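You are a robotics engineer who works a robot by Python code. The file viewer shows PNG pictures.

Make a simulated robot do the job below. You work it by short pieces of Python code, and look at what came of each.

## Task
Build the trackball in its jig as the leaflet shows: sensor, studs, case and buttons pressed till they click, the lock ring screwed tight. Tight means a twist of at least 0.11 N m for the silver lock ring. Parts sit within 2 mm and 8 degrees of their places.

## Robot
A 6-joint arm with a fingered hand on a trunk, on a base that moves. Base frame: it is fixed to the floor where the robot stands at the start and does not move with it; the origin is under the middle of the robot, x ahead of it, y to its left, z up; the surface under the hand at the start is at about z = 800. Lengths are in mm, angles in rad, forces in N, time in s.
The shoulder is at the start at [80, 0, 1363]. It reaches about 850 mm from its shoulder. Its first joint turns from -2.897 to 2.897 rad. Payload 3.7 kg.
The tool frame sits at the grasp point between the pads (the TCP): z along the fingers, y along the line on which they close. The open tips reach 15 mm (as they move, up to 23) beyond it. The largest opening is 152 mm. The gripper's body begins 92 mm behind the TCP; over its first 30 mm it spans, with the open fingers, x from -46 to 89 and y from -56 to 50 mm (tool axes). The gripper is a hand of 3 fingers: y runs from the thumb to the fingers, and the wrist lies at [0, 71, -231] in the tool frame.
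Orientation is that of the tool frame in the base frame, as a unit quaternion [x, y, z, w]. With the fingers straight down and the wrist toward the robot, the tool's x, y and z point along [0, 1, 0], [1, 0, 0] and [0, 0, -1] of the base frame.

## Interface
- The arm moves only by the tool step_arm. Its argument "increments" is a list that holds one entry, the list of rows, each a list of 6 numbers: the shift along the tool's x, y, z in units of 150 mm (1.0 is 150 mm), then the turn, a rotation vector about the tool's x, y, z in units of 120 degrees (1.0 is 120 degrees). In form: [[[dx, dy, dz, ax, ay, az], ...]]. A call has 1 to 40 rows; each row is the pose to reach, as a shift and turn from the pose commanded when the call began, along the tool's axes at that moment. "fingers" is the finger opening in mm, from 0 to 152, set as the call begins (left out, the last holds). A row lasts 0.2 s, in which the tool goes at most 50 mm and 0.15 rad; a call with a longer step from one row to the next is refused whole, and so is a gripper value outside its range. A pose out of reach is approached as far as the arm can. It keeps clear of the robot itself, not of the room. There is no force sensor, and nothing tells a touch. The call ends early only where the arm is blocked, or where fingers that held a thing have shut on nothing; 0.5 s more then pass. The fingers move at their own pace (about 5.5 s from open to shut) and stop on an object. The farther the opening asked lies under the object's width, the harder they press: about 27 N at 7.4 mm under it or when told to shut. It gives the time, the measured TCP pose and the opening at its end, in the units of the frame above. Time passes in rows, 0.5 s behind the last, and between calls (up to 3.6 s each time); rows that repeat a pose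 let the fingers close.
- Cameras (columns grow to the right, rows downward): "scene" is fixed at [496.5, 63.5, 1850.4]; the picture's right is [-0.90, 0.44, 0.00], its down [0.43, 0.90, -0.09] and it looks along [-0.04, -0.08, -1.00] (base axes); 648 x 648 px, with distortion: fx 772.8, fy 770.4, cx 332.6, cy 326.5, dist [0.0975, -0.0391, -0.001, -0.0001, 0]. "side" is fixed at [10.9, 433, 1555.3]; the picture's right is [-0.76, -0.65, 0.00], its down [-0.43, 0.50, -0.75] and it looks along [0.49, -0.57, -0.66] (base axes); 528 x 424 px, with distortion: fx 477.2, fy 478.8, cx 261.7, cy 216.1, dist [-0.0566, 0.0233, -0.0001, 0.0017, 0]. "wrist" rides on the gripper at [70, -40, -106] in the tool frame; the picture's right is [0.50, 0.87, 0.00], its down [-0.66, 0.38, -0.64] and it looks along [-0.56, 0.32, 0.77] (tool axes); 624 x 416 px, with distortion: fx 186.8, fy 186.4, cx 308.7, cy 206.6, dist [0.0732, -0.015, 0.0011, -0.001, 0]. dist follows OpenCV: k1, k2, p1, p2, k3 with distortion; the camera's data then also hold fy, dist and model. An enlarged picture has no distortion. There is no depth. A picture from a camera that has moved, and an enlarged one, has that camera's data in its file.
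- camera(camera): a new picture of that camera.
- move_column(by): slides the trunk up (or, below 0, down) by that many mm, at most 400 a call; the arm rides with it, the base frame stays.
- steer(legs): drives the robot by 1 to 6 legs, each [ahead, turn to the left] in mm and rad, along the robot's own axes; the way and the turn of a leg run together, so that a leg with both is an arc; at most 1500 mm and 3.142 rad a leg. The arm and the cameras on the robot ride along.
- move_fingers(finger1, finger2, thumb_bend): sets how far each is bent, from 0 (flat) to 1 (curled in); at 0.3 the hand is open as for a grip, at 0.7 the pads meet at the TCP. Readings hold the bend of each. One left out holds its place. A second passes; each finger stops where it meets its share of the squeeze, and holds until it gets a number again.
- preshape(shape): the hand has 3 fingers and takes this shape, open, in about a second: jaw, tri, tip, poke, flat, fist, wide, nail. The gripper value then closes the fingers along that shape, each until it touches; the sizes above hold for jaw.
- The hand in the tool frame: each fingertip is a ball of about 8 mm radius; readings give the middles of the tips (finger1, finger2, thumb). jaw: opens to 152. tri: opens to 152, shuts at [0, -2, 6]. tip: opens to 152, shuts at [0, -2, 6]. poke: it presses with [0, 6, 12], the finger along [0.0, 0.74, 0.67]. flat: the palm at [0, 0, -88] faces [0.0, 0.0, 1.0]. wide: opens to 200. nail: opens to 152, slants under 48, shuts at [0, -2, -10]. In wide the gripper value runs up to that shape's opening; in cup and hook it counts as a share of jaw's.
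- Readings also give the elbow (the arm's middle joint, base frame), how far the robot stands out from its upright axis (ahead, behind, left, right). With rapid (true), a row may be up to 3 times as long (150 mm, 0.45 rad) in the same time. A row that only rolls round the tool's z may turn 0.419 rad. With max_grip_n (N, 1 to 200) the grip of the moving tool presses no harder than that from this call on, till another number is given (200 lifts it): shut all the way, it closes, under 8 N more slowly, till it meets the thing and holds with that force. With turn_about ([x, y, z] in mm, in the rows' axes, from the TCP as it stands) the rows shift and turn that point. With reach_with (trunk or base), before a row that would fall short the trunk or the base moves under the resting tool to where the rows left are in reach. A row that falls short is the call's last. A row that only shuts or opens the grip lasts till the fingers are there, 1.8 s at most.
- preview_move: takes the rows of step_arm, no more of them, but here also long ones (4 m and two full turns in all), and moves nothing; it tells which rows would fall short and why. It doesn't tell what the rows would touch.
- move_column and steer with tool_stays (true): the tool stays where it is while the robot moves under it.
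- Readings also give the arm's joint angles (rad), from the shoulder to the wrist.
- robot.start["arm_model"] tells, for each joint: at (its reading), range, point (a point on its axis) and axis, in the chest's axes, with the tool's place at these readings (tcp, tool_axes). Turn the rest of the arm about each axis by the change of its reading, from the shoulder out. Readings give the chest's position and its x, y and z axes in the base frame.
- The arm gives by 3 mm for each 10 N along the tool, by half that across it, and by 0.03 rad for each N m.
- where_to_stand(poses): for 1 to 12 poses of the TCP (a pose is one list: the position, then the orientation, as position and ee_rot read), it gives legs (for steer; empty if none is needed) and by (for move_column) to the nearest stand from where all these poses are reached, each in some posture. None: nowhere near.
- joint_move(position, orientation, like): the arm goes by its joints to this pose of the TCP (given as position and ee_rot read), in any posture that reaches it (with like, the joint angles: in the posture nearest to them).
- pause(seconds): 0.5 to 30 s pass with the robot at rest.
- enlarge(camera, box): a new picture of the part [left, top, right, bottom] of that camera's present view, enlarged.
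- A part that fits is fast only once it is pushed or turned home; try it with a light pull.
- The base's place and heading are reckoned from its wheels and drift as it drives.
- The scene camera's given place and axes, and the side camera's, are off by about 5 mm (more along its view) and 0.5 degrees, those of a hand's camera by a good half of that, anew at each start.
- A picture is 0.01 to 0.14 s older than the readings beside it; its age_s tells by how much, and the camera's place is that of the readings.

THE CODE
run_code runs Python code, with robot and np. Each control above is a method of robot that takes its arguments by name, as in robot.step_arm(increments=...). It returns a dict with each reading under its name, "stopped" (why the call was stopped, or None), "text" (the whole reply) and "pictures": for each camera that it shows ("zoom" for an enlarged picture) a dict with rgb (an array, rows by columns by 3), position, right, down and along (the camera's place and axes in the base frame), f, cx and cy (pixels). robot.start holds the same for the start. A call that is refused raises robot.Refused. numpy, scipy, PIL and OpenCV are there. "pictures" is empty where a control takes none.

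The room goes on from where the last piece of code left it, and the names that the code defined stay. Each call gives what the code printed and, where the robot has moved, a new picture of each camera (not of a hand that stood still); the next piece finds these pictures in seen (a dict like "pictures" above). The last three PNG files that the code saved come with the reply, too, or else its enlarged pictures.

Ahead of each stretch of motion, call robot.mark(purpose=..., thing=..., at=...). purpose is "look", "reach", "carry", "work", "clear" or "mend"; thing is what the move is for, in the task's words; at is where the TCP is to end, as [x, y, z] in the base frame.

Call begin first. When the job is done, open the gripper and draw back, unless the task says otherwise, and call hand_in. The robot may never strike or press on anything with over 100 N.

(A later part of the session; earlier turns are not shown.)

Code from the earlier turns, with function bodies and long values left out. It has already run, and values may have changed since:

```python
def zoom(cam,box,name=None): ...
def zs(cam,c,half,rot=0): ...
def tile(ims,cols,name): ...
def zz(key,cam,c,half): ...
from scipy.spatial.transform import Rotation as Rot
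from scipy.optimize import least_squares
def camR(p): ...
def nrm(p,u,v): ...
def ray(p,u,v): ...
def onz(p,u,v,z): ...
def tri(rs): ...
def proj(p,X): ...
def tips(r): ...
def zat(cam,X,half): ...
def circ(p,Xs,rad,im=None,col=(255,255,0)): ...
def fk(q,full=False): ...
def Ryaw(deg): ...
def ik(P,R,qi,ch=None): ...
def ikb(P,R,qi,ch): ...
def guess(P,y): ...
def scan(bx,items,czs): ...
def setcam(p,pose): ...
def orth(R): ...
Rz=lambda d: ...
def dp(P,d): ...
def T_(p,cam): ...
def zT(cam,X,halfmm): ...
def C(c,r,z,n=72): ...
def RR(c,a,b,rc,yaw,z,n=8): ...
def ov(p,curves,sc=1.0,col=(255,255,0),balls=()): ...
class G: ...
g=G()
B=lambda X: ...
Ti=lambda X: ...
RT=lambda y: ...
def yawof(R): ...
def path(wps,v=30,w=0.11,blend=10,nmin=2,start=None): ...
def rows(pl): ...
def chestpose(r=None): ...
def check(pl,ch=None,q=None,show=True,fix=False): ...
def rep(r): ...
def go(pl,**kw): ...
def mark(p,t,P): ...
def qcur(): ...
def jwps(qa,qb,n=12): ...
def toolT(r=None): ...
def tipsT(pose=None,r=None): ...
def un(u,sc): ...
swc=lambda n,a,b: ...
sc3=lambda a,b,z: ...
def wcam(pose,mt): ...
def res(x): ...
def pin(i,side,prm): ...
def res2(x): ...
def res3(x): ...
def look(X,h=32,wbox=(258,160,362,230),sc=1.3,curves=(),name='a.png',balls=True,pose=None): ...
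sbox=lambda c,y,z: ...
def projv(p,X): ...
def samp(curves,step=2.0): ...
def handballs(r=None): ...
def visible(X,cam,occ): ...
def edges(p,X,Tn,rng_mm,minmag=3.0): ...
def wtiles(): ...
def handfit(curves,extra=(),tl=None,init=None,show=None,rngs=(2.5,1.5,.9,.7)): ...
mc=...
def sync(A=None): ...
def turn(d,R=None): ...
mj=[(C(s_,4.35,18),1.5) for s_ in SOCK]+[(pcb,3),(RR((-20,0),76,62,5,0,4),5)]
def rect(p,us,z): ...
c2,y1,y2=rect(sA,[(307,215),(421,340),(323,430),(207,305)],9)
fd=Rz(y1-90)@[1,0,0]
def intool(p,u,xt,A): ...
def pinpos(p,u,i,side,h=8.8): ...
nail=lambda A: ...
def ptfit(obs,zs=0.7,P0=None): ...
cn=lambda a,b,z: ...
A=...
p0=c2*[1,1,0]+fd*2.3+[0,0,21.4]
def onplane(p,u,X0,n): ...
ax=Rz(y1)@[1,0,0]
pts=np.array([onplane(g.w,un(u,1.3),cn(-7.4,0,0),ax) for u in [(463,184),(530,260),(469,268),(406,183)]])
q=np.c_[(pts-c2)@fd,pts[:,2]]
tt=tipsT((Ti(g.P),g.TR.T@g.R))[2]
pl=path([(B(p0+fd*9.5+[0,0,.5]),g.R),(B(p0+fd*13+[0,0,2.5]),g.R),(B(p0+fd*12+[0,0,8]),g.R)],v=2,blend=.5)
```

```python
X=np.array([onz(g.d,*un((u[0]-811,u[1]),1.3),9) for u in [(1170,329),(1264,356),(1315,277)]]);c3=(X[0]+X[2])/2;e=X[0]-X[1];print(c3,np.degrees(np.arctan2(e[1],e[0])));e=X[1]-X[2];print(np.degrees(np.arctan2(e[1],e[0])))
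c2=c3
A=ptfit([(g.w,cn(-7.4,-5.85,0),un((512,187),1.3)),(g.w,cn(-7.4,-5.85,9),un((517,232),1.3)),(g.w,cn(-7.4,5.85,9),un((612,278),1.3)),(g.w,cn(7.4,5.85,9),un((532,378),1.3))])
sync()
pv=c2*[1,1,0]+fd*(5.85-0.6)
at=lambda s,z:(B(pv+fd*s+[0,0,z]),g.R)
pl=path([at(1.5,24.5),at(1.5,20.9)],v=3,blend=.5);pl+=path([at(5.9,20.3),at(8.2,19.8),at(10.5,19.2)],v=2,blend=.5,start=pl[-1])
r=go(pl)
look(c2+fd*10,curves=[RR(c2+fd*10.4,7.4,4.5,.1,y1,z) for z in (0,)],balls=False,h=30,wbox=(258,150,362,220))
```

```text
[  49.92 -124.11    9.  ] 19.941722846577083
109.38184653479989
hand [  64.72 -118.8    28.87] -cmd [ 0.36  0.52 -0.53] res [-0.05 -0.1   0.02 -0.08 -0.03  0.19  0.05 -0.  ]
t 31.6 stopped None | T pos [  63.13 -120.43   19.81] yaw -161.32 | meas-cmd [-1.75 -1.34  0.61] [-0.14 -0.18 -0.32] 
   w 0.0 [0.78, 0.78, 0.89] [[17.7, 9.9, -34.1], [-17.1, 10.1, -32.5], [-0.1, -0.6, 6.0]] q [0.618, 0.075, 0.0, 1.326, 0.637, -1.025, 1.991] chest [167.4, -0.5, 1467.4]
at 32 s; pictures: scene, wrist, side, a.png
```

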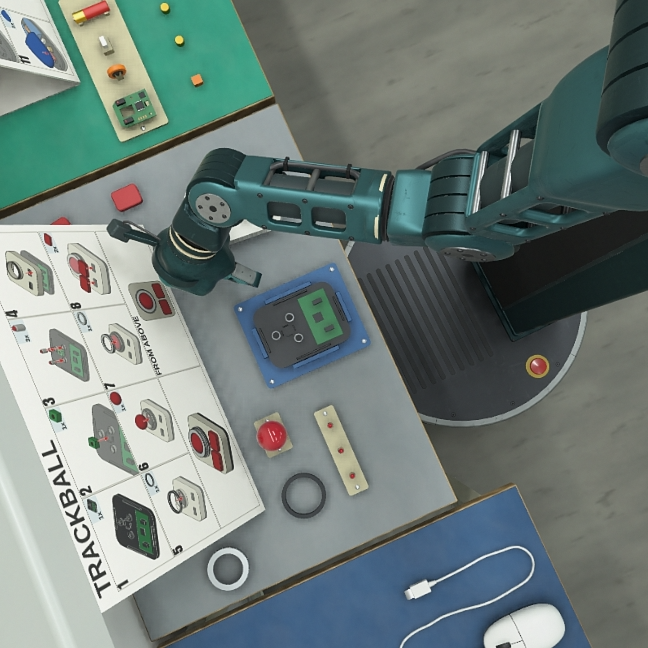

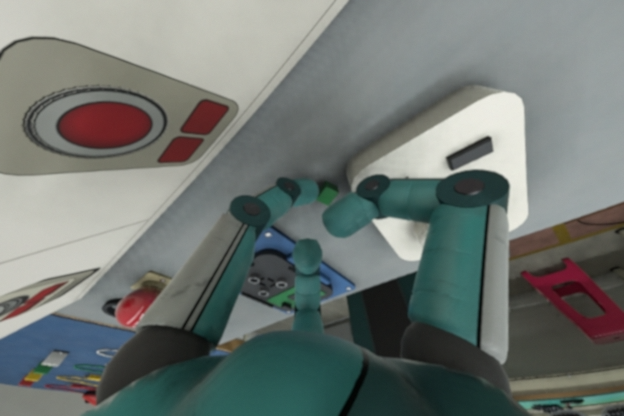

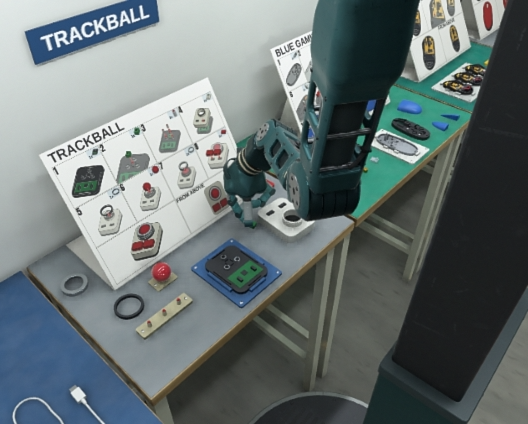

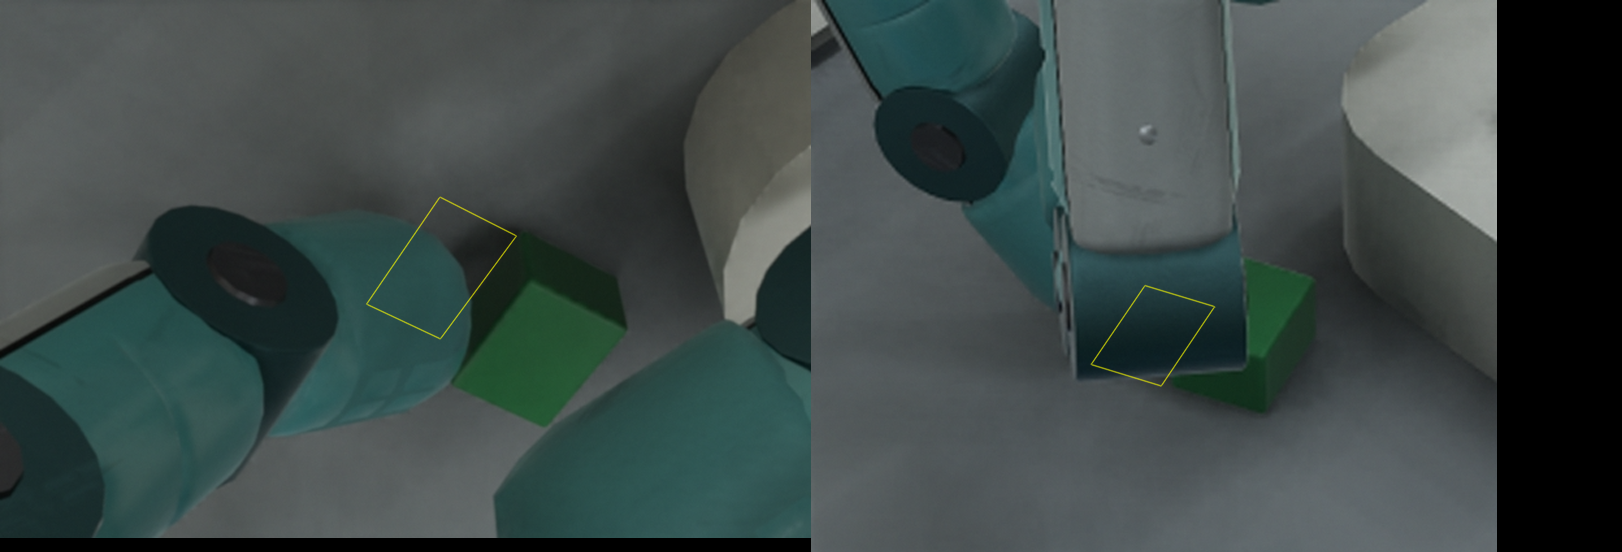

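```python
X=np.array([onz(g.d,*un((u[0]-811,u[1]),1.3),9) for u in [(1266,356),(1317,278)]]);c2=X.mean(0)+fd*5.85;print(c2)
A=ptfit([(g.w,cn(-7.4,-5.85,0),un((523,231),1.3)),(g.w,cn(-7.4,-5.85,9),un((530,280),1.3)),(g.w,cn(-7.4,5.85,9),un((629,328),1.3)),(g.w,cn(7.4,5.85,9),un((545,429),1.3))])
pv=c2*[1,1,0]+fd*(5.85-0.6)
pl=path([at(9,25),at(-0.3,25),at(-0.3,20.9)],v=4,blend=.5);pl+=path([at(4,20.4),at(6.5,20.0)],v=2,blend=.5,start=pl[-1])
r=go(pl)
look(c2+fd*10,curves=[],balls=False,h=30,wbox=(273,160,345,208))
```

```text
[  48.81 -125.13    9.  ]
hand [  63.96 -119.3    19.92] -cmd [-0.87 -0.26  0.72] res [ 0.03 -0.11 -0.01 -0.03 -0.02  0.13 -0.01  0.02]
t 34.3 stopped None | T pos [  59.28 -121.96   20.21] yaw -161.32 | meas-cmd [-0.68 -0.59  0.21] [-0.2  -0.28 -0.32] 
   w 0.0 [0.78, 0.78, 0.9] [[17.7, 9.9, -34.1], [-17.1, 10.1, -32.5], [0.5, -0.3, 7.7]] q [0.632, 0.065, 0.0, 1.342, 0.639, -1.037, 1.983] chest [168.3, -0.5, 1467.4]
at 34 s; pictures: scene, wrist, side, a.png
```

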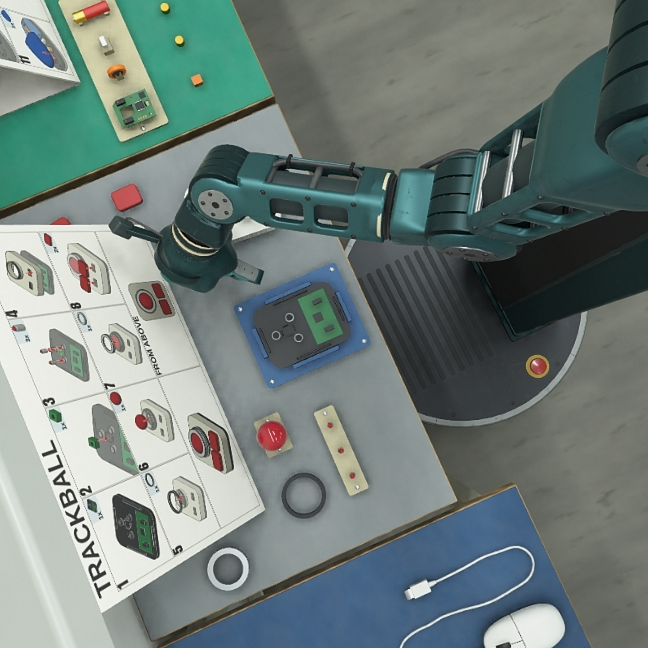

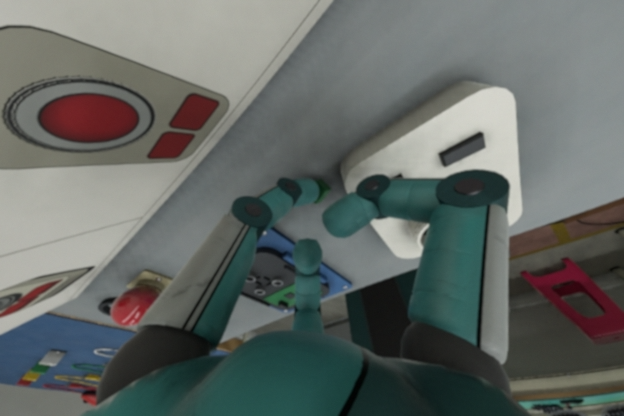

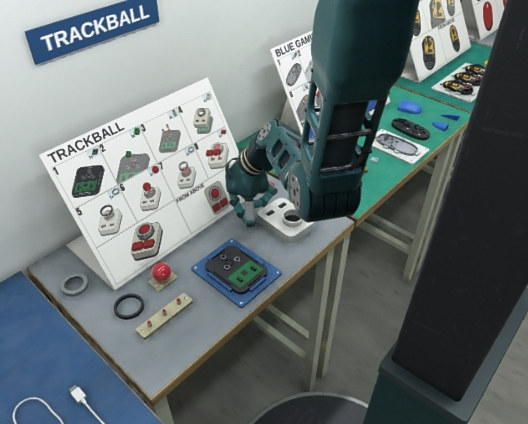

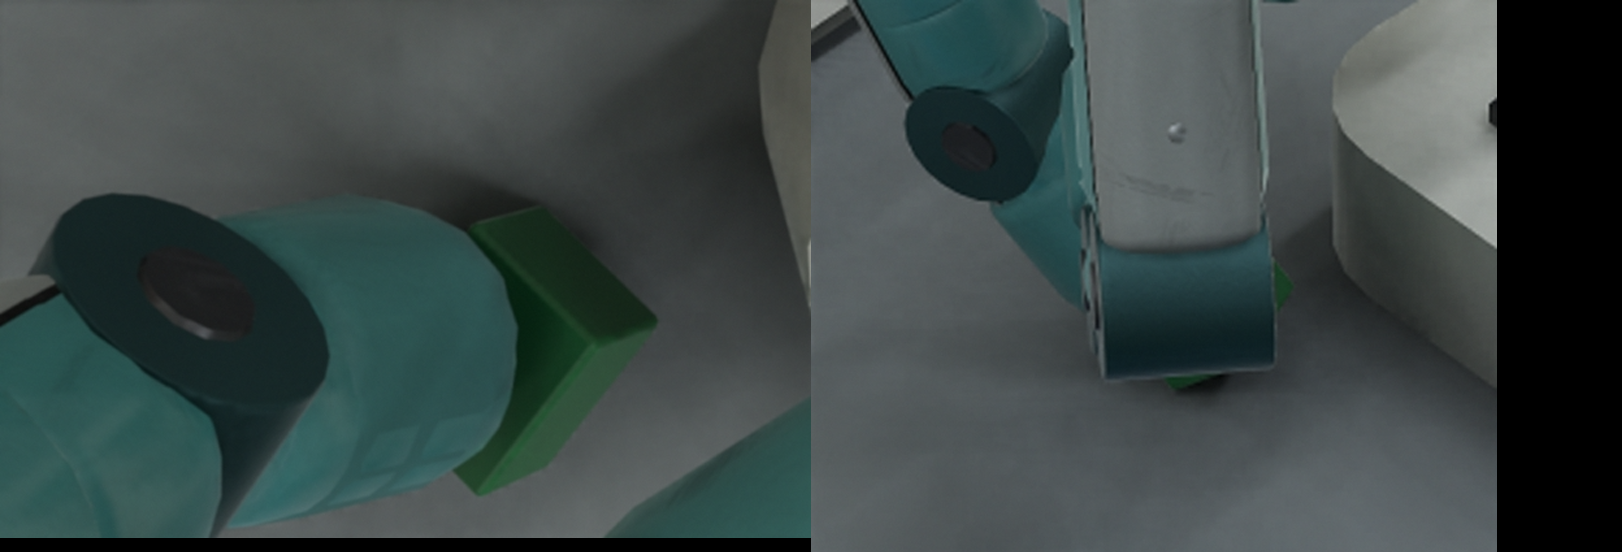

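```python
def tipfit(us,w=11.7,h=9):
    # us: pivot, bottom rear, top rear, top front on the near end; top rear on the far end
    def f(x):
        c,s_=np.cos(x[2]),np.sin(x[2]);O=c2*[1,1,0]+fd*x[0]+ax*x[1];e1=-fd*c+[0,0,s_];e2=fd*s_+[0,0,c]
        Xs=[O,O+w*e1,O+w*e1+h*e2,O+h*e2,O+w*e1+h*e2+14.8*ax]
        return np.concatenate([proj(g.w,X)[0]-un(u,1.3) for X,u in zip(Xs,us) if u])
    s=least_squares(f,[6,-7.4,.9]);tt=tipsT((Ti(g.P),g.TR.T@g.R))[2]
    print('pivot',s.x[:2],'angle',np.degrees(s.x[2]),s.fun,'ball',(tt-c2)@fd-s.x[0],tt[2])
tipfit([(543,205),(659,322),(596,344),(470,226),(479,497)])
```

```text
pivot [ 4.96 -7.58] angle 39.55068371429402 [-1.4  -0.1   0.69 -1.03  0.37  1.2   2.19 -2.14 -1.98  2.36] ball 7.092852095620791 12.3
at 34 s; pictures: none, as the robot has not moved
```

```python
pl=path([at(9.3,18.4),at(12.3,17.0),at(18,17.5)],v=1.8,blend=.5)
r=go(pl)
look(c2+fd*10,curves=[],balls=False,h=30,wbox=(273,160,357,216))
```

```text
t 36.3 stopped None | T pos [  71.4  -119.47   17.41] yaw -161.32 | meas-cmd [ 0.51 -1.84 -0.09] [-0.14 -0.18 -0.32] 
   w 0.0 [0.78, 0.78, 0.88] [[17.7, 9.9, -34.1], [-17.1, 10.1, -32.5], [0.4, 0.3, 5.8]] q [0.604, 0.093, 0.0, 1.295, 0.637, -1.005, 1.997] chest [168.3, -0.5, 1467.4]
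at 36 s; pictures: scene, wrist, side, a.png
```

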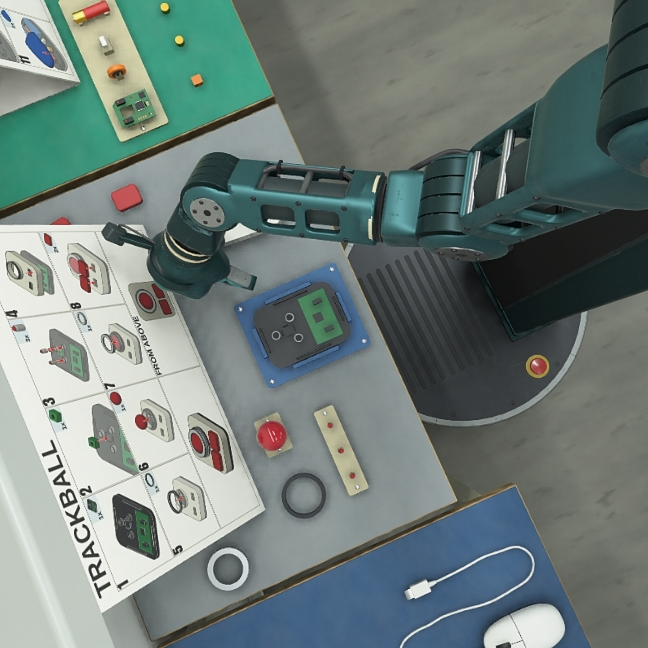

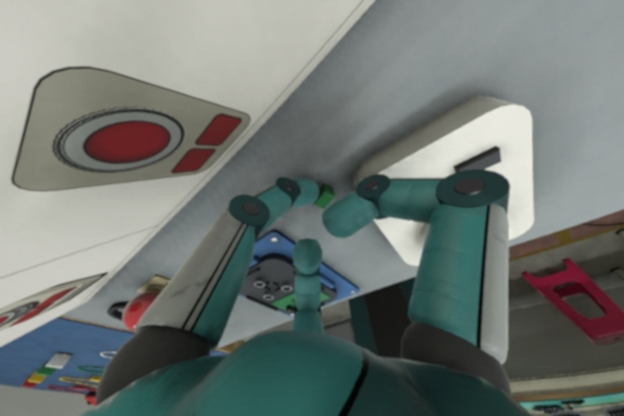

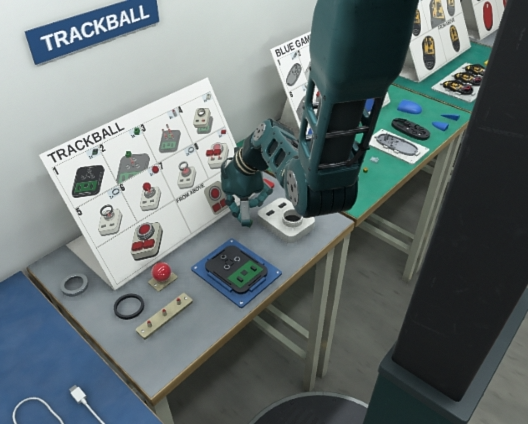

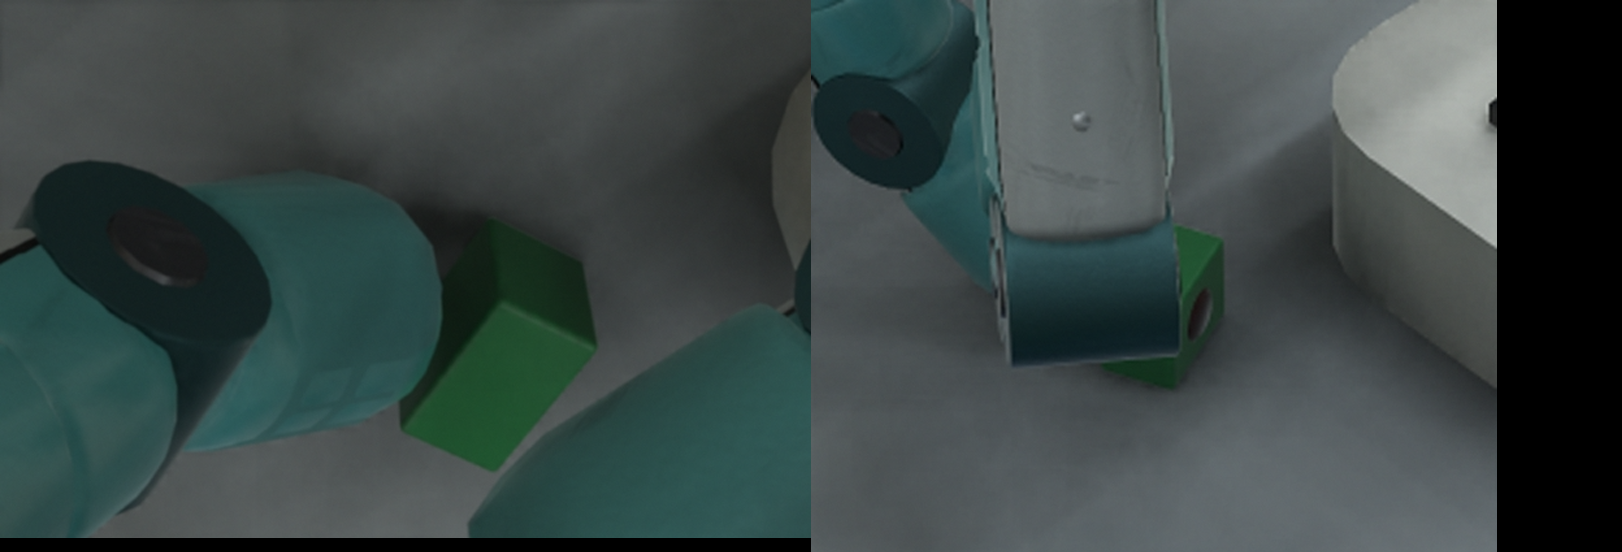

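```python
X=np.array([onz(g.d,*un((1175-811,390),1.3),0),onz(g.d,*un((1224-811,238),1.3),11.7)]);c2=X.mean(0)+fd*4.5;e=X[0]-X[1];print(c2,np.degrees(np.arctan2(e[1],e[0])))
pv=c2*[1,1,0]+fd*(4.5-0.6)
pl=path([at(10,28),at(-1.2,28),at(-1.2,23.7)],v=4,blend=.5);pl+=path([at(5.3,22.7),at(9.8,20.8),at(13.3,18.8),at(22,18)],v=2,blend=.5,start=pl[-1])
mark('mend','sensor',pl[-1][0])
r=go(pl)
look(c2+fd*10,curves=[],balls=False,h=30,wbox=(273,160,357,216))
```

```text
[  57.23 -121.93    5.85] 109.662427528625
t 41.2 stopped None | T pos [  81.38 -115.54   18.51] yaw -161.32 | meas-cmd [-0.43 -1.94  0.51] [-0.14 -0.18 -0.32] 
   w 0.0 [0.78, 0.78, 0.9] [[17.7, 9.9, -34.1], [-17.1, 10.1, -32.5], [0.3, 0.3, 7.1]] q [0.576, 0.115, 0.0, 1.271, 0.63, -0.988, 2.021] chest [168.3, -0.5, 1467.4]
at 41 s; pictures: scene, wrist, side, a.png
```

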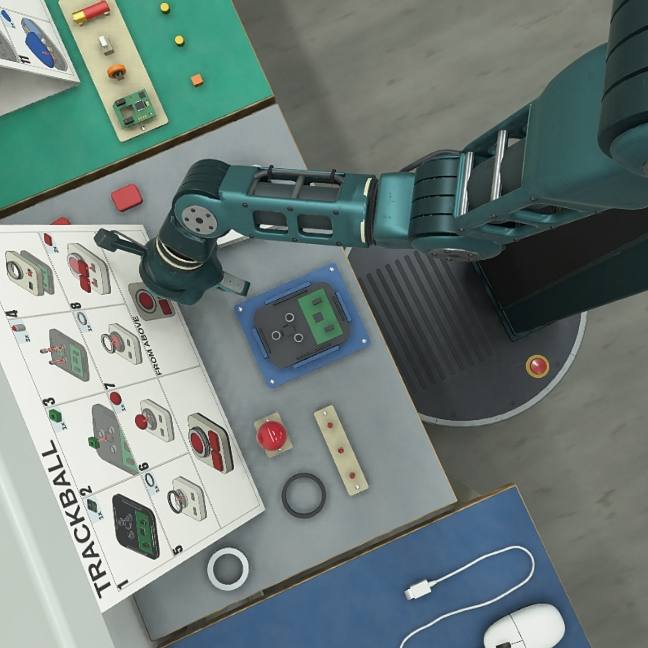

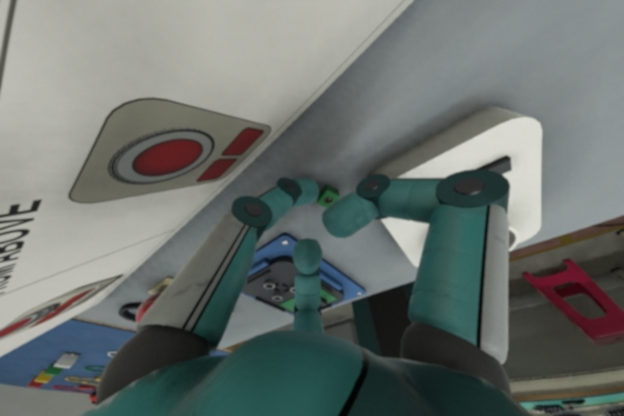

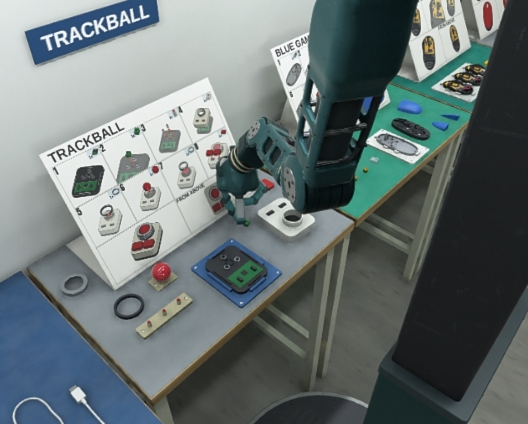

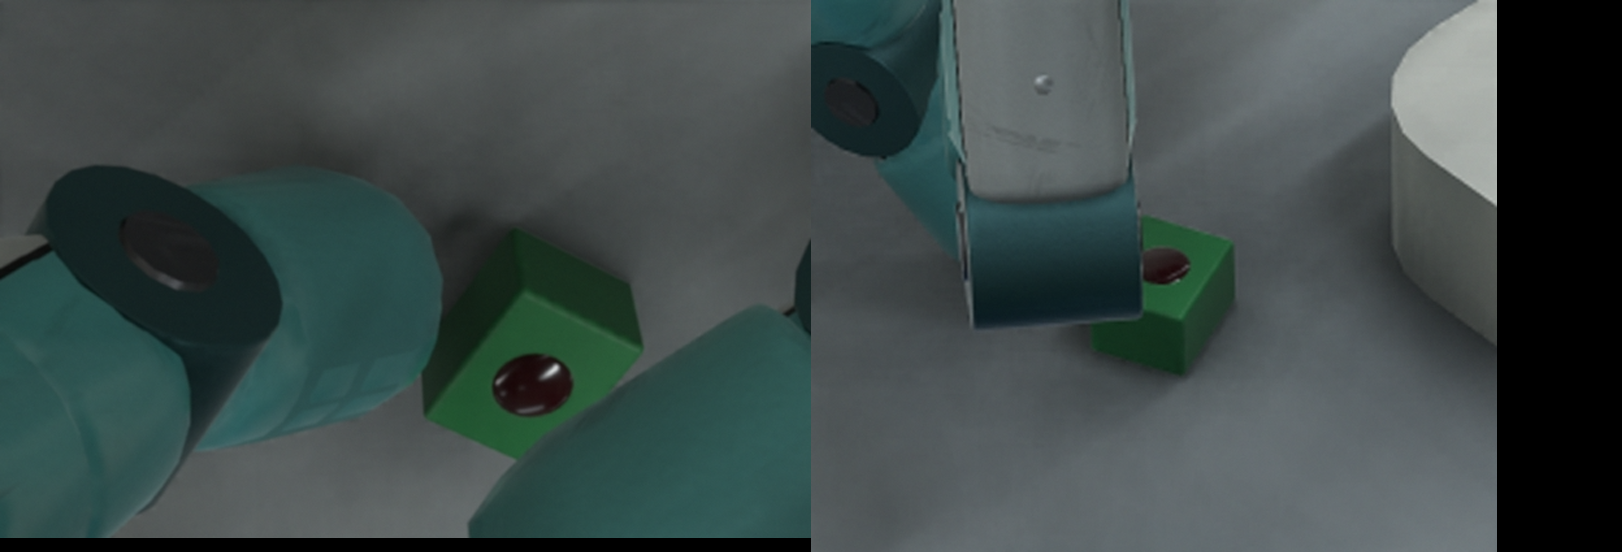

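```python
X=np.array([onz(g.d,*un((u[0]-811,u[1]),1.3),z) for u,z in [((1092,349),0),((1186,376),0),((1235,241),9),((1183,320),9)]]);c2=(X[0]+X[2])/2*[1,1,0];e=X[3]-X[2];e2=X[0]-X[1];print(c2,np.degrees(np.arctan2(e[1],e[0])),np.degrees(np.arctan2(e2[1],e2[0])))
pl=path([(g.P+[0,0,22],g.R),(B([35,-112,68]),turn(25))],v=20,blend=6)
mark('mend','sensor',pl[-1][0])
r=go(pl)
r=robot.preshape(shape='nail');g.last=r;rep(r)
pl=path([(B([52,-116,56]),turn(35))],v=20,w=0.028);print(len(pl))
r=go(pl,fingers=26)
look(Ti(g.P)+[0,0,15],h=60,wbox=(190,130,430,290),sc=1.3)
```

```text
[  64.4  -119.24    0.  ] 109.50677807182636 20.065069409324263
t 43.1 stopped None | T pos [  35.18 -113.33   68.01] yaw -136.41 | meas-cmd [ 0.14 -1.34  0.01] [-0.24 -0.27 -0.41] 
   w 0.0 [0.78, 0.78, 0.9] [[17.7, 9.9, -34.1], [-17.1, 10.1, -32.5], [0.3, 0.3, 7.1]] q [0.693, 0.042, 0.0, 1.557, 0.695, -1.492, 1.696] chest [168.5, -0.5, 1467.4]
t 44.0 stopped None | T pos [  35.38 -113.33   68.11] yaw -136.31 | meas-cmd [ 0.34 -1.34  0.11] [-0.03 -0.36 -0.31] 
   w 146.4 [0.32, 0.32, 0.31] [[69.1, 40.6, 7.3], [-70.0, 40.2, 7.0], [0.6, -82.6, 7.3]] q [0.691, 0.044, 0.0, 1.555, 0.695, -1.492, 1.698] chest [168.3, -0.4, 1467.4]
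24
t 49.1 stopped None | T pos [  50.55 -118.34   56.61] yaw -101.25 | meas-cmd [-1.52 -2.29  0.61] [ 0.05 -0.58 -0.25] 
   w 26.2 [0.69, 0.69, 0.55] [[18.5, 11.6, -10.2], [-18.1, 11.7, -10.0], [-0.1, -21.6, -10.0]] q [0.665, 0.227, 0.0, 1.269, 0.646, -1.78, 1.176] chest [168.3, -0.4, 1467.4]
at 49 s; pictures: scene, wrist, side, a.png
```

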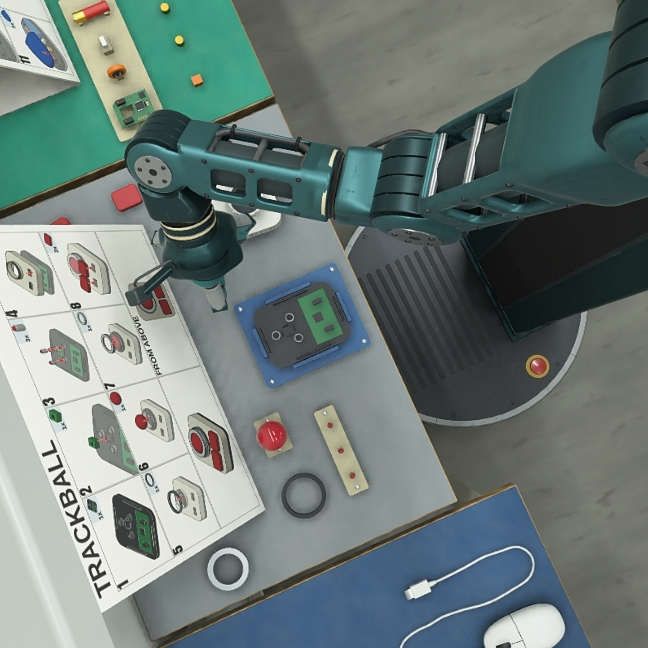

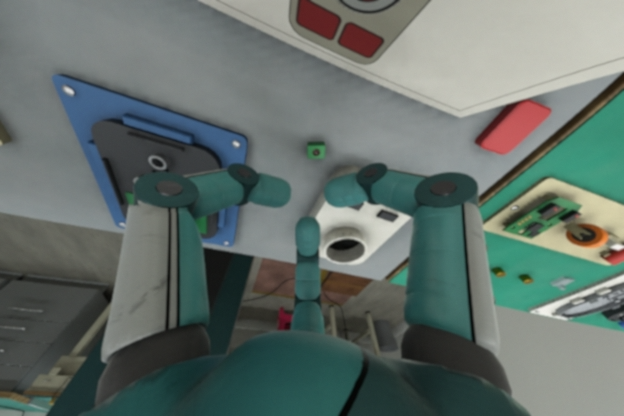

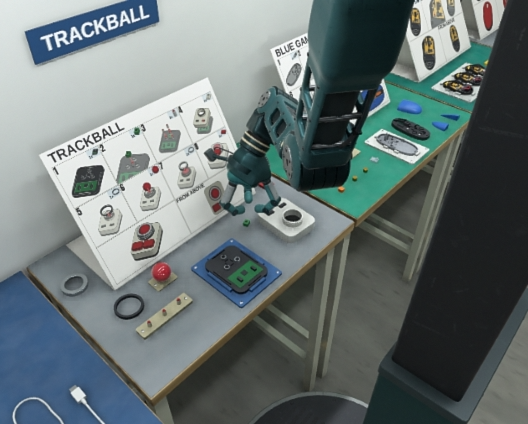

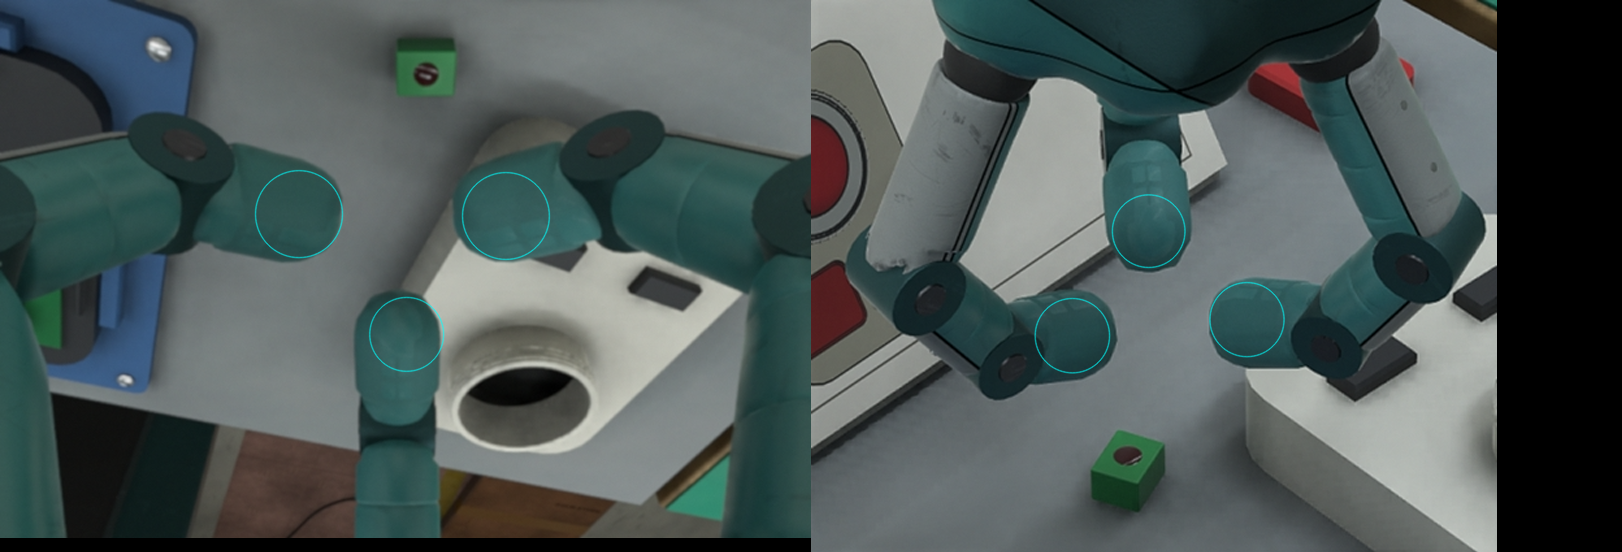

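```python
mt3=mc[:2]+mj
A=handfit(mt3+[(RR(c2,7.3,5.8,.1,109.7,9),1)],init=Ti(g.last['position']),rngs=(4,2.5,1.5,.9,.7))
ax=Rz(109.7)@[1,0,0]
yc=yawof(g.R)
RY=lambda y:turn(y-yawof(g.R))
pl=path([(B(c2+[0,0,40]),RY(-55)),(B(c2+[0,0,34]),RY(-10.3)),(B(c2+[0,0,13]),RY(-10.3)),(B(c2+[0,0,30]),RY(-10.3)),(B([50,-85,40]),RY(-60)),(B([0,0,42]),RY(-120))],v=20,blend=3)
check(pl[::3]);print(robot.preview_move(increments=rows(pl))['text'])
```

```text
hand [  50.61 -117.22   56.4 ] yaw -101.11 zaxis(deg) [0.57 0.19] | -cmd [-1.39 -1.22  0.4 ] -read [ 0.06  1.12 -0.21] [ 0.12  0.01 -0.33] n 200 med 0.14
[  52.61 -116.16   55.21] -99 tilt 0.0 [ 0.65  0.25  1.23  0.63 -1.79  1.15] 0.0 0.21
[  57.41 -117.41   49.02] -81 tilt 0.0 [ 0.61  0.33  1.08  0.52 -1.89  0.87] 0.0 0.12
[  62.38 -118.71   42.6 ] -62 tilt 0.0 [ 0.57  0.42  0.91  0.37 -1.93  0.58] 0.0 0.08
[  64.4  -119.24   38.53] -44 tilt 0.0 [ 0.52  0.48  0.79  0.19 -1.94  0.29] 0.0 0.06
[  64.4  -119.24   36.05] -26 tilt 0.0 [ 0.46  0.5   0.74  0.01 -1.94  0.01] 0.0 0.07
[  64.4  -119.24   23.89] -10 tilt 0.0 [ 0.42  0.53  0.64 -0.14 -1.85 -0.2 ] 0.0 0.15
[  61.6  -112.58   31.94] -20 tilt 0.0 [ 0.44  0.48  0.76 -0.04 -1.94 -0.06] 0.0 0.07
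[ 56.25 -99.87  35.66] -38 tilt 0.0 [ 0.47  0.42  0.89  0.16 -1.99  0.24] 0.0 0.02
[ 50.91 -87.16  39.37] -57 tilt 0.0 [ 0.5   0.34  1.04  0.36 -1.98  0.56] 0.0 0.03
[ 37.23 -63.29  40.51] -75 tilt 0.0 [ 0.5   0.2   1.24  0.53 -1.91  0.9 ] 0.0 0.1
[ 21.85 -37.15  41.13] -94 tilt 0.0 [ 0.49  0.06  1.43  0.65 -1.76  1.21] 0.0 0.25
[  6.47 -11.01  41.74] -112 tilt 0.0 [ 0.45 -0.08  1.59  0.7  -1.55  1.51] 0.0 0.46
every row is in reach
fingertips at the last pose, as now bent (base frame): [[521.0, -61.0, 853.0], [489.0, -42.0, 853.0], [522.0, -24.0, 853.0]]
at 49 s; pictures: scene, wrist, side, 176_zoom.png, 177_zoom.png, 178_zoom.png
```

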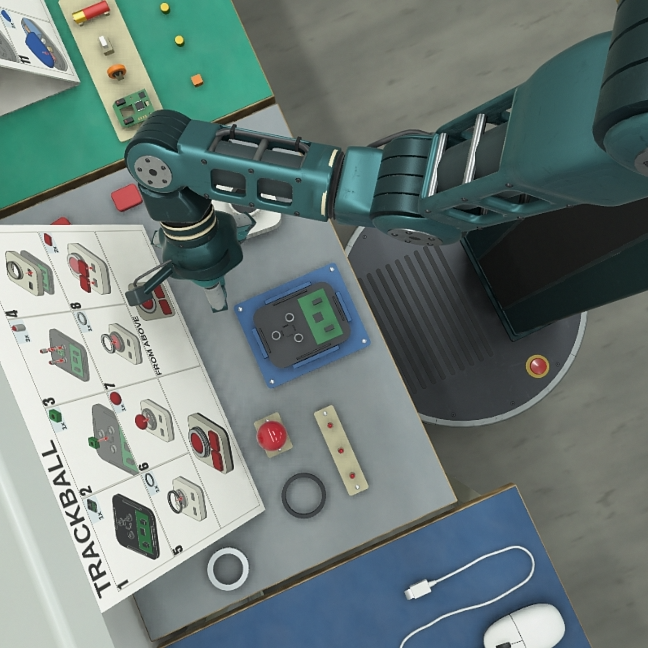

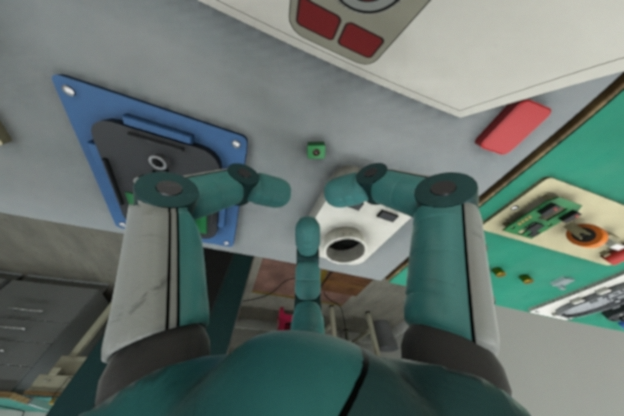

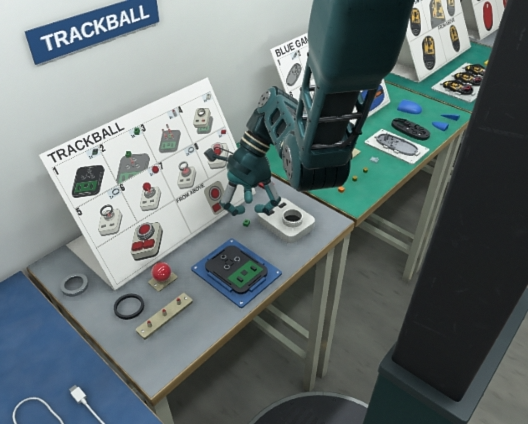

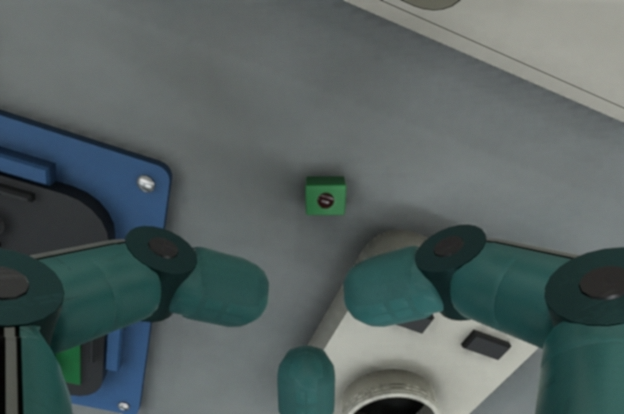

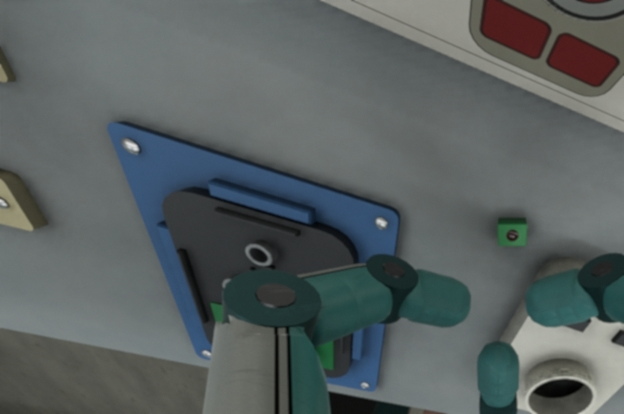

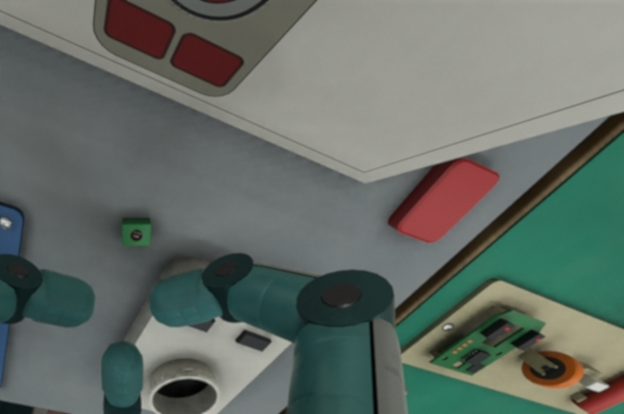

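```python
import re,ast
def cmdaxes():
    def tp(row):
        t=robot.preview_move(increments=[[row]])['text'];return np.array(ast.literal_eval(re.search(r'frame\): (\[\[.*\]\])',t).group(1))).mean(0)
    ex=tp([10,0,0,0,0,0])-tp([-10,0,0,0,0,0]);ey=tp([0,10,0,0,0,0])-tp([0,-10,0,0,0,0])
    return orth(np.array([ex/3000,ey/3000,np.cross(ex,ey)/9e6]).T)
Rc=cmdaxes();print(np.degrees(Rot.from_matrix(Rc@g.R.T).as_rotvec()),'true vs cmd',np.degrees(Rot.from_matrix(g.TR@A[0]@Rc.T).as_rotvec()))
g.R=Rc
g.TR=Rz(-2.1);g.dR=Rz(0.2);sync()
r=robot.preshape(shape='jaw');g.last=r;rep(r)
gs=c2+ax*0.3
pl=path([(B([48,-112,57]),RT(-75)),(B(gs+[0,0,46]),RT(-10.3))],v=20,w=0.072,blend=30);print(len(pl))
mark('mend','sensor',B(gs+[0,0,13]))
pl+=path([(B(gs+[0,0,19]),RT(-10.3))],v=10,start=pl[-1])
t=robot.preview_move(increments=rows(pl))['text'];print(t)
if t.startswith('every'):
    r=go(pl,fingers=24)
    A=handfit(mt3+[(RR(c2,7.3,5.8,.1,109.7,9),1)],init=Ti(g.last['position']),rngs=(4,2.5,1.5,.9,.7))
    look(c2+[0,0,8],curves=sbox(c2,109.7,0),pose=(A[1],A[0]))
```

```text
[-0.05 -0.32 -0.46] true vs cmd [ 0.22 -0.26  0.36]
t 50.0 stopped None | T pos [  49.28 -119.66   57.11] yaw -101.11 | meas-cmd [-1.42 -2.39  0.71] [ 0.12 -0.15  0.1 ] 
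   w 141.6 [0.32, 0.31, 0.33] [[70.0, 40.5, 7.4], [-71.7, 41.1, 7.2], [0.6, -80.3, 7.3]] q [0.665, 0.227, 0.0, 1.269, 0.646, -1.78, 1.176] chest [168.3, -0.5, 1467.4]
24
would fall short: row 12, 13, 14, 15, 16, 17, 18, 19 (row 12: joint 5 at its end (1 is at the shoulder); short by 1.0 mm and 0.07 rad; another posture of the arm reaches the last pose; with reach_with the robot looks for a place from which the rows are in reach)
fingertips at the last pose, as now bent (base frame): [[628.0, -100.0, 814.0], [597.0, -241.0, 814.0], [490.0, -144.0, 814.0]]
at 50 s; pictures: scene, wrist, side
```

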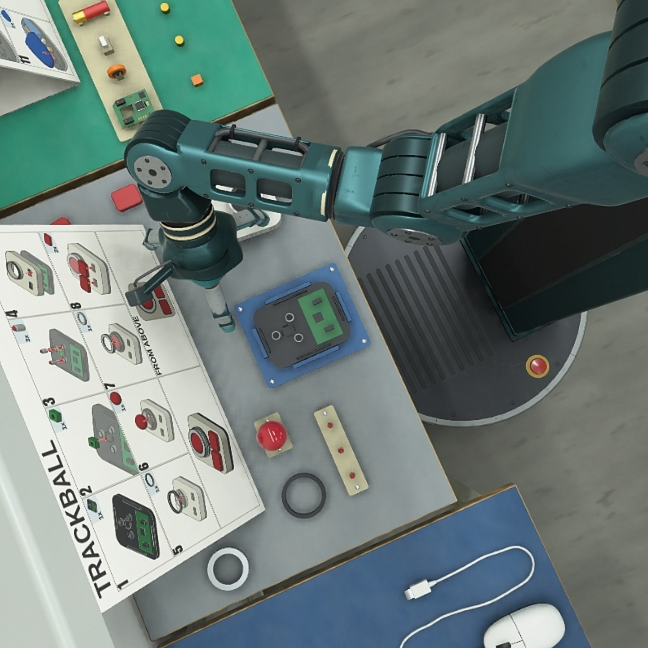

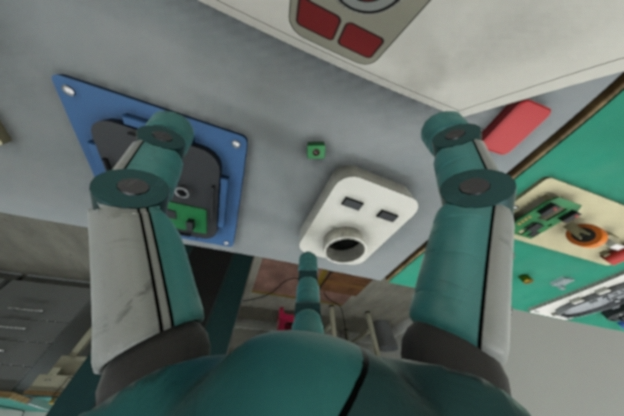

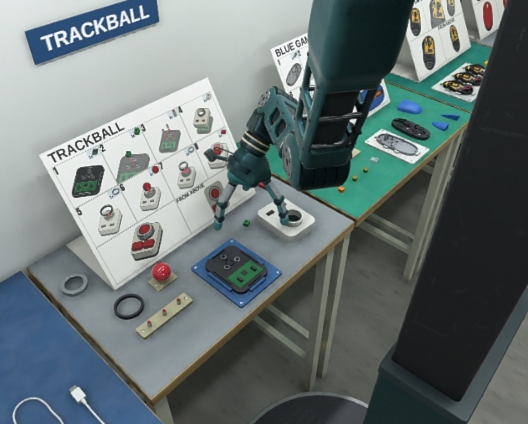

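```python
pl=path([(B([54,-116,56]),RT(-88))],v=20,w=0.022)
pl+=path([(B(gs+[0,0,42.5]),RT(-55)),(B(gs+[0,0,37]),RT(-10.3)),(B(gs+[0,0,19]),RT(-10.3))],v=10,w=0.11,blend=3,start=pl[-1]);print(len(pl))
t=robot.preview_move(increments=rows(pl))['text'];print(t)
if t.startswith('every'):
    r=go(pl,fingers=24)
    A=handfit(mt3+[(RR(c2,7.3,5.8,.1,109.7,9),1)],init=Ti(g.last['position']),rngs=(4,2.5,1.5,.9,.7))
    look(c2+[0,0,8],curves=sbox(c2,109.7,0),pose=(A[1],A[0]))
```

```text
28
every row is in reach
fingertips at the last pose, as now bent (base frame): [[628.0, -100.0, 814.0], [597.0, -241.0, 814.0], [489.0, -144.0, 814.0]]
t 56.3 stopped None | T pos [  62.57 -119.07   19.11] yaw -10.24 | meas-cmd [-1.73 -0.05  0.11] [0.09 0.07 0.06] 
   w 23.0 [0.64, 0.64, 0.64] [[16.9, 10.0, 6.6], [-16.8, 10.6, 6.1], [-0.1, -20.4, 5.5]] q [0.417, 0.553, 0.0, 0.569, -0.134, -1.81, -0.188] chest [168.3, -0.3, 1467.4]
hand [  66.36 -116.97   18.94] yaw -10.22 zaxis(deg) [-0.05  0.13] | -cmd [ 2.07  1.98 -0.06] -read [ 3.79  2.1  -0.17] [ 0.05 -0.03 -0.18] n 119 med 0.13
at 56 s; pictures: scene, wrist, side, a.png
```

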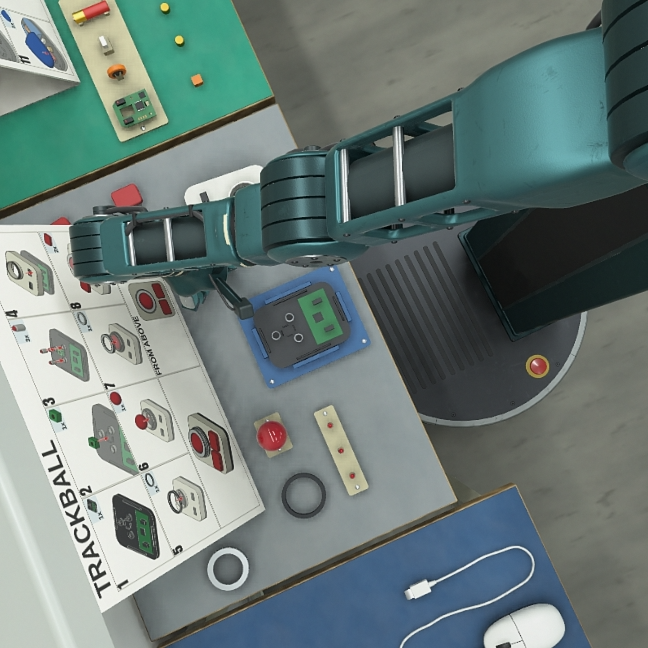

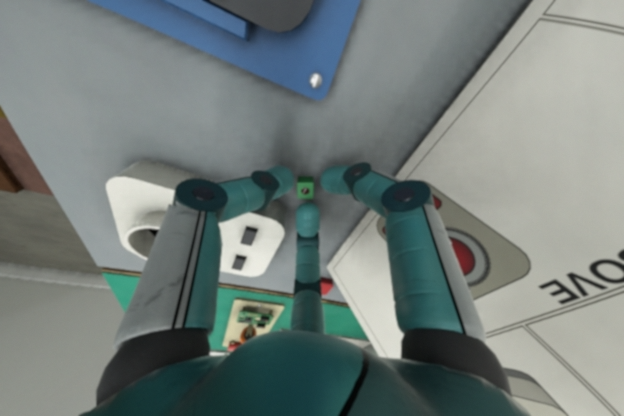

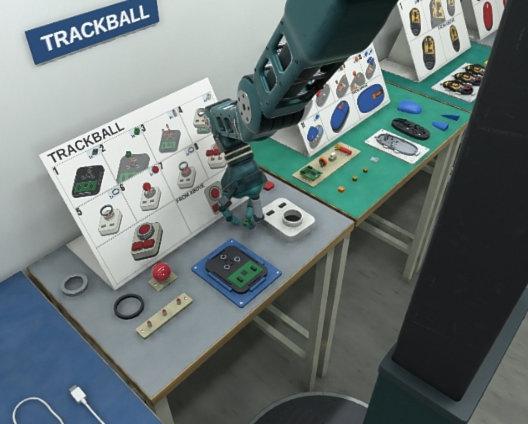

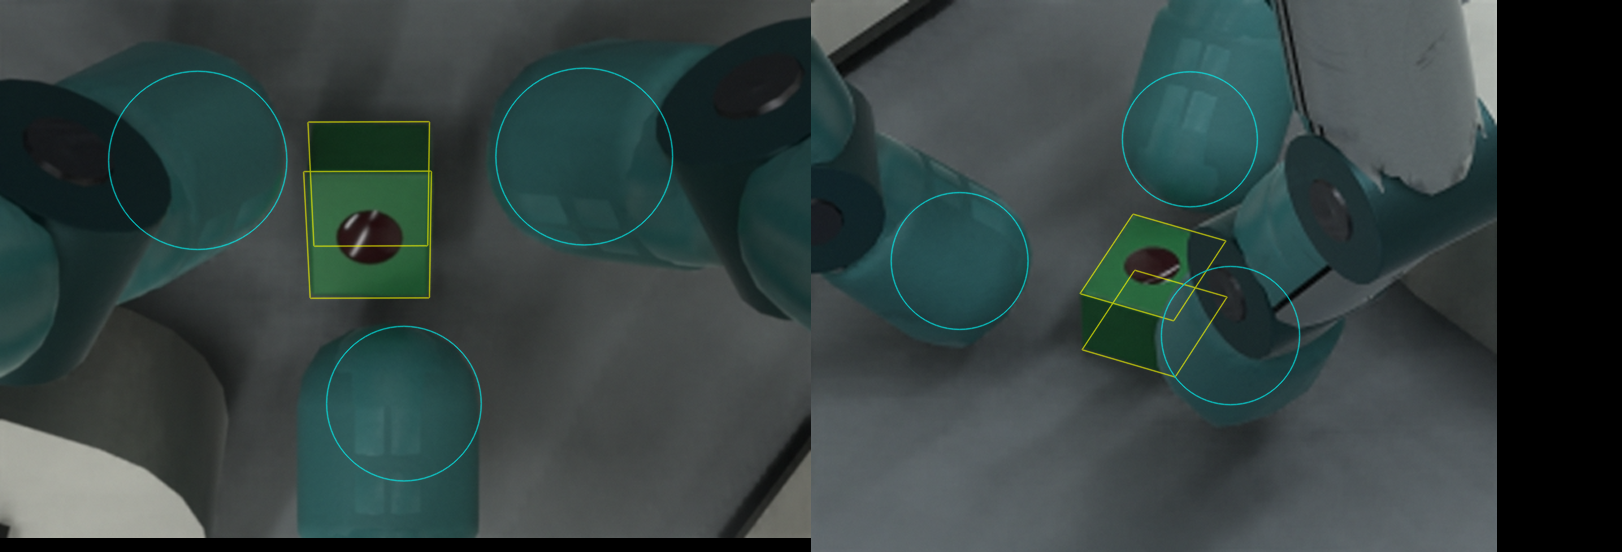

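```python
sync()
fd=Rz(19.7)@[1,0,0]
gs=c2-ax*1.2+fd*0.7
r=go(path([(B(gs+[0,0,16.5]),g.R),(B(gs+[0,0,12.5]),g.R)],v=3,blend=.5))
A=handfit(mt3+[(RR(c2,7.3,5.8,.1,109.7,9),1)],init=Ti(g.P)+[0,0,1],rngs=(2.5,1.5,.9,.7))
look(c2+[0,0,8],curves=sbox(c2,109.7,0),pose=(A[1],A[0]))
```

```text
t 57.6 stopped None | T pos [  65.75 -120.15   14.45] yaw -10.4 | meas-cmd [ 0.29 -0.03  1.95] [ 0.07 -0.09 -0.1 ] 
   w 23.4 [0.64, 0.64, 0.64] [[16.9, 10.0, 6.6], [-16.8, 10.6, 6.1], [-0.1, -20.4, 5.5]] q [0.424, 0.593, 0.0, 0.466, -0.138, -1.747, -0.185] chest [167.2, -0.4, 1466.5]
hand [  65.52 -119.74   14.33] yaw -10.26 zaxis(deg) [0.01 0.1 ] | -cmd [0.05 0.39 1.83] -read [-0.23  0.41 -0.12] [ 0.03  0.07 -0.06] n 123 med 0.13
at 58 s; pictures: scene, wrist, side, a.png
```

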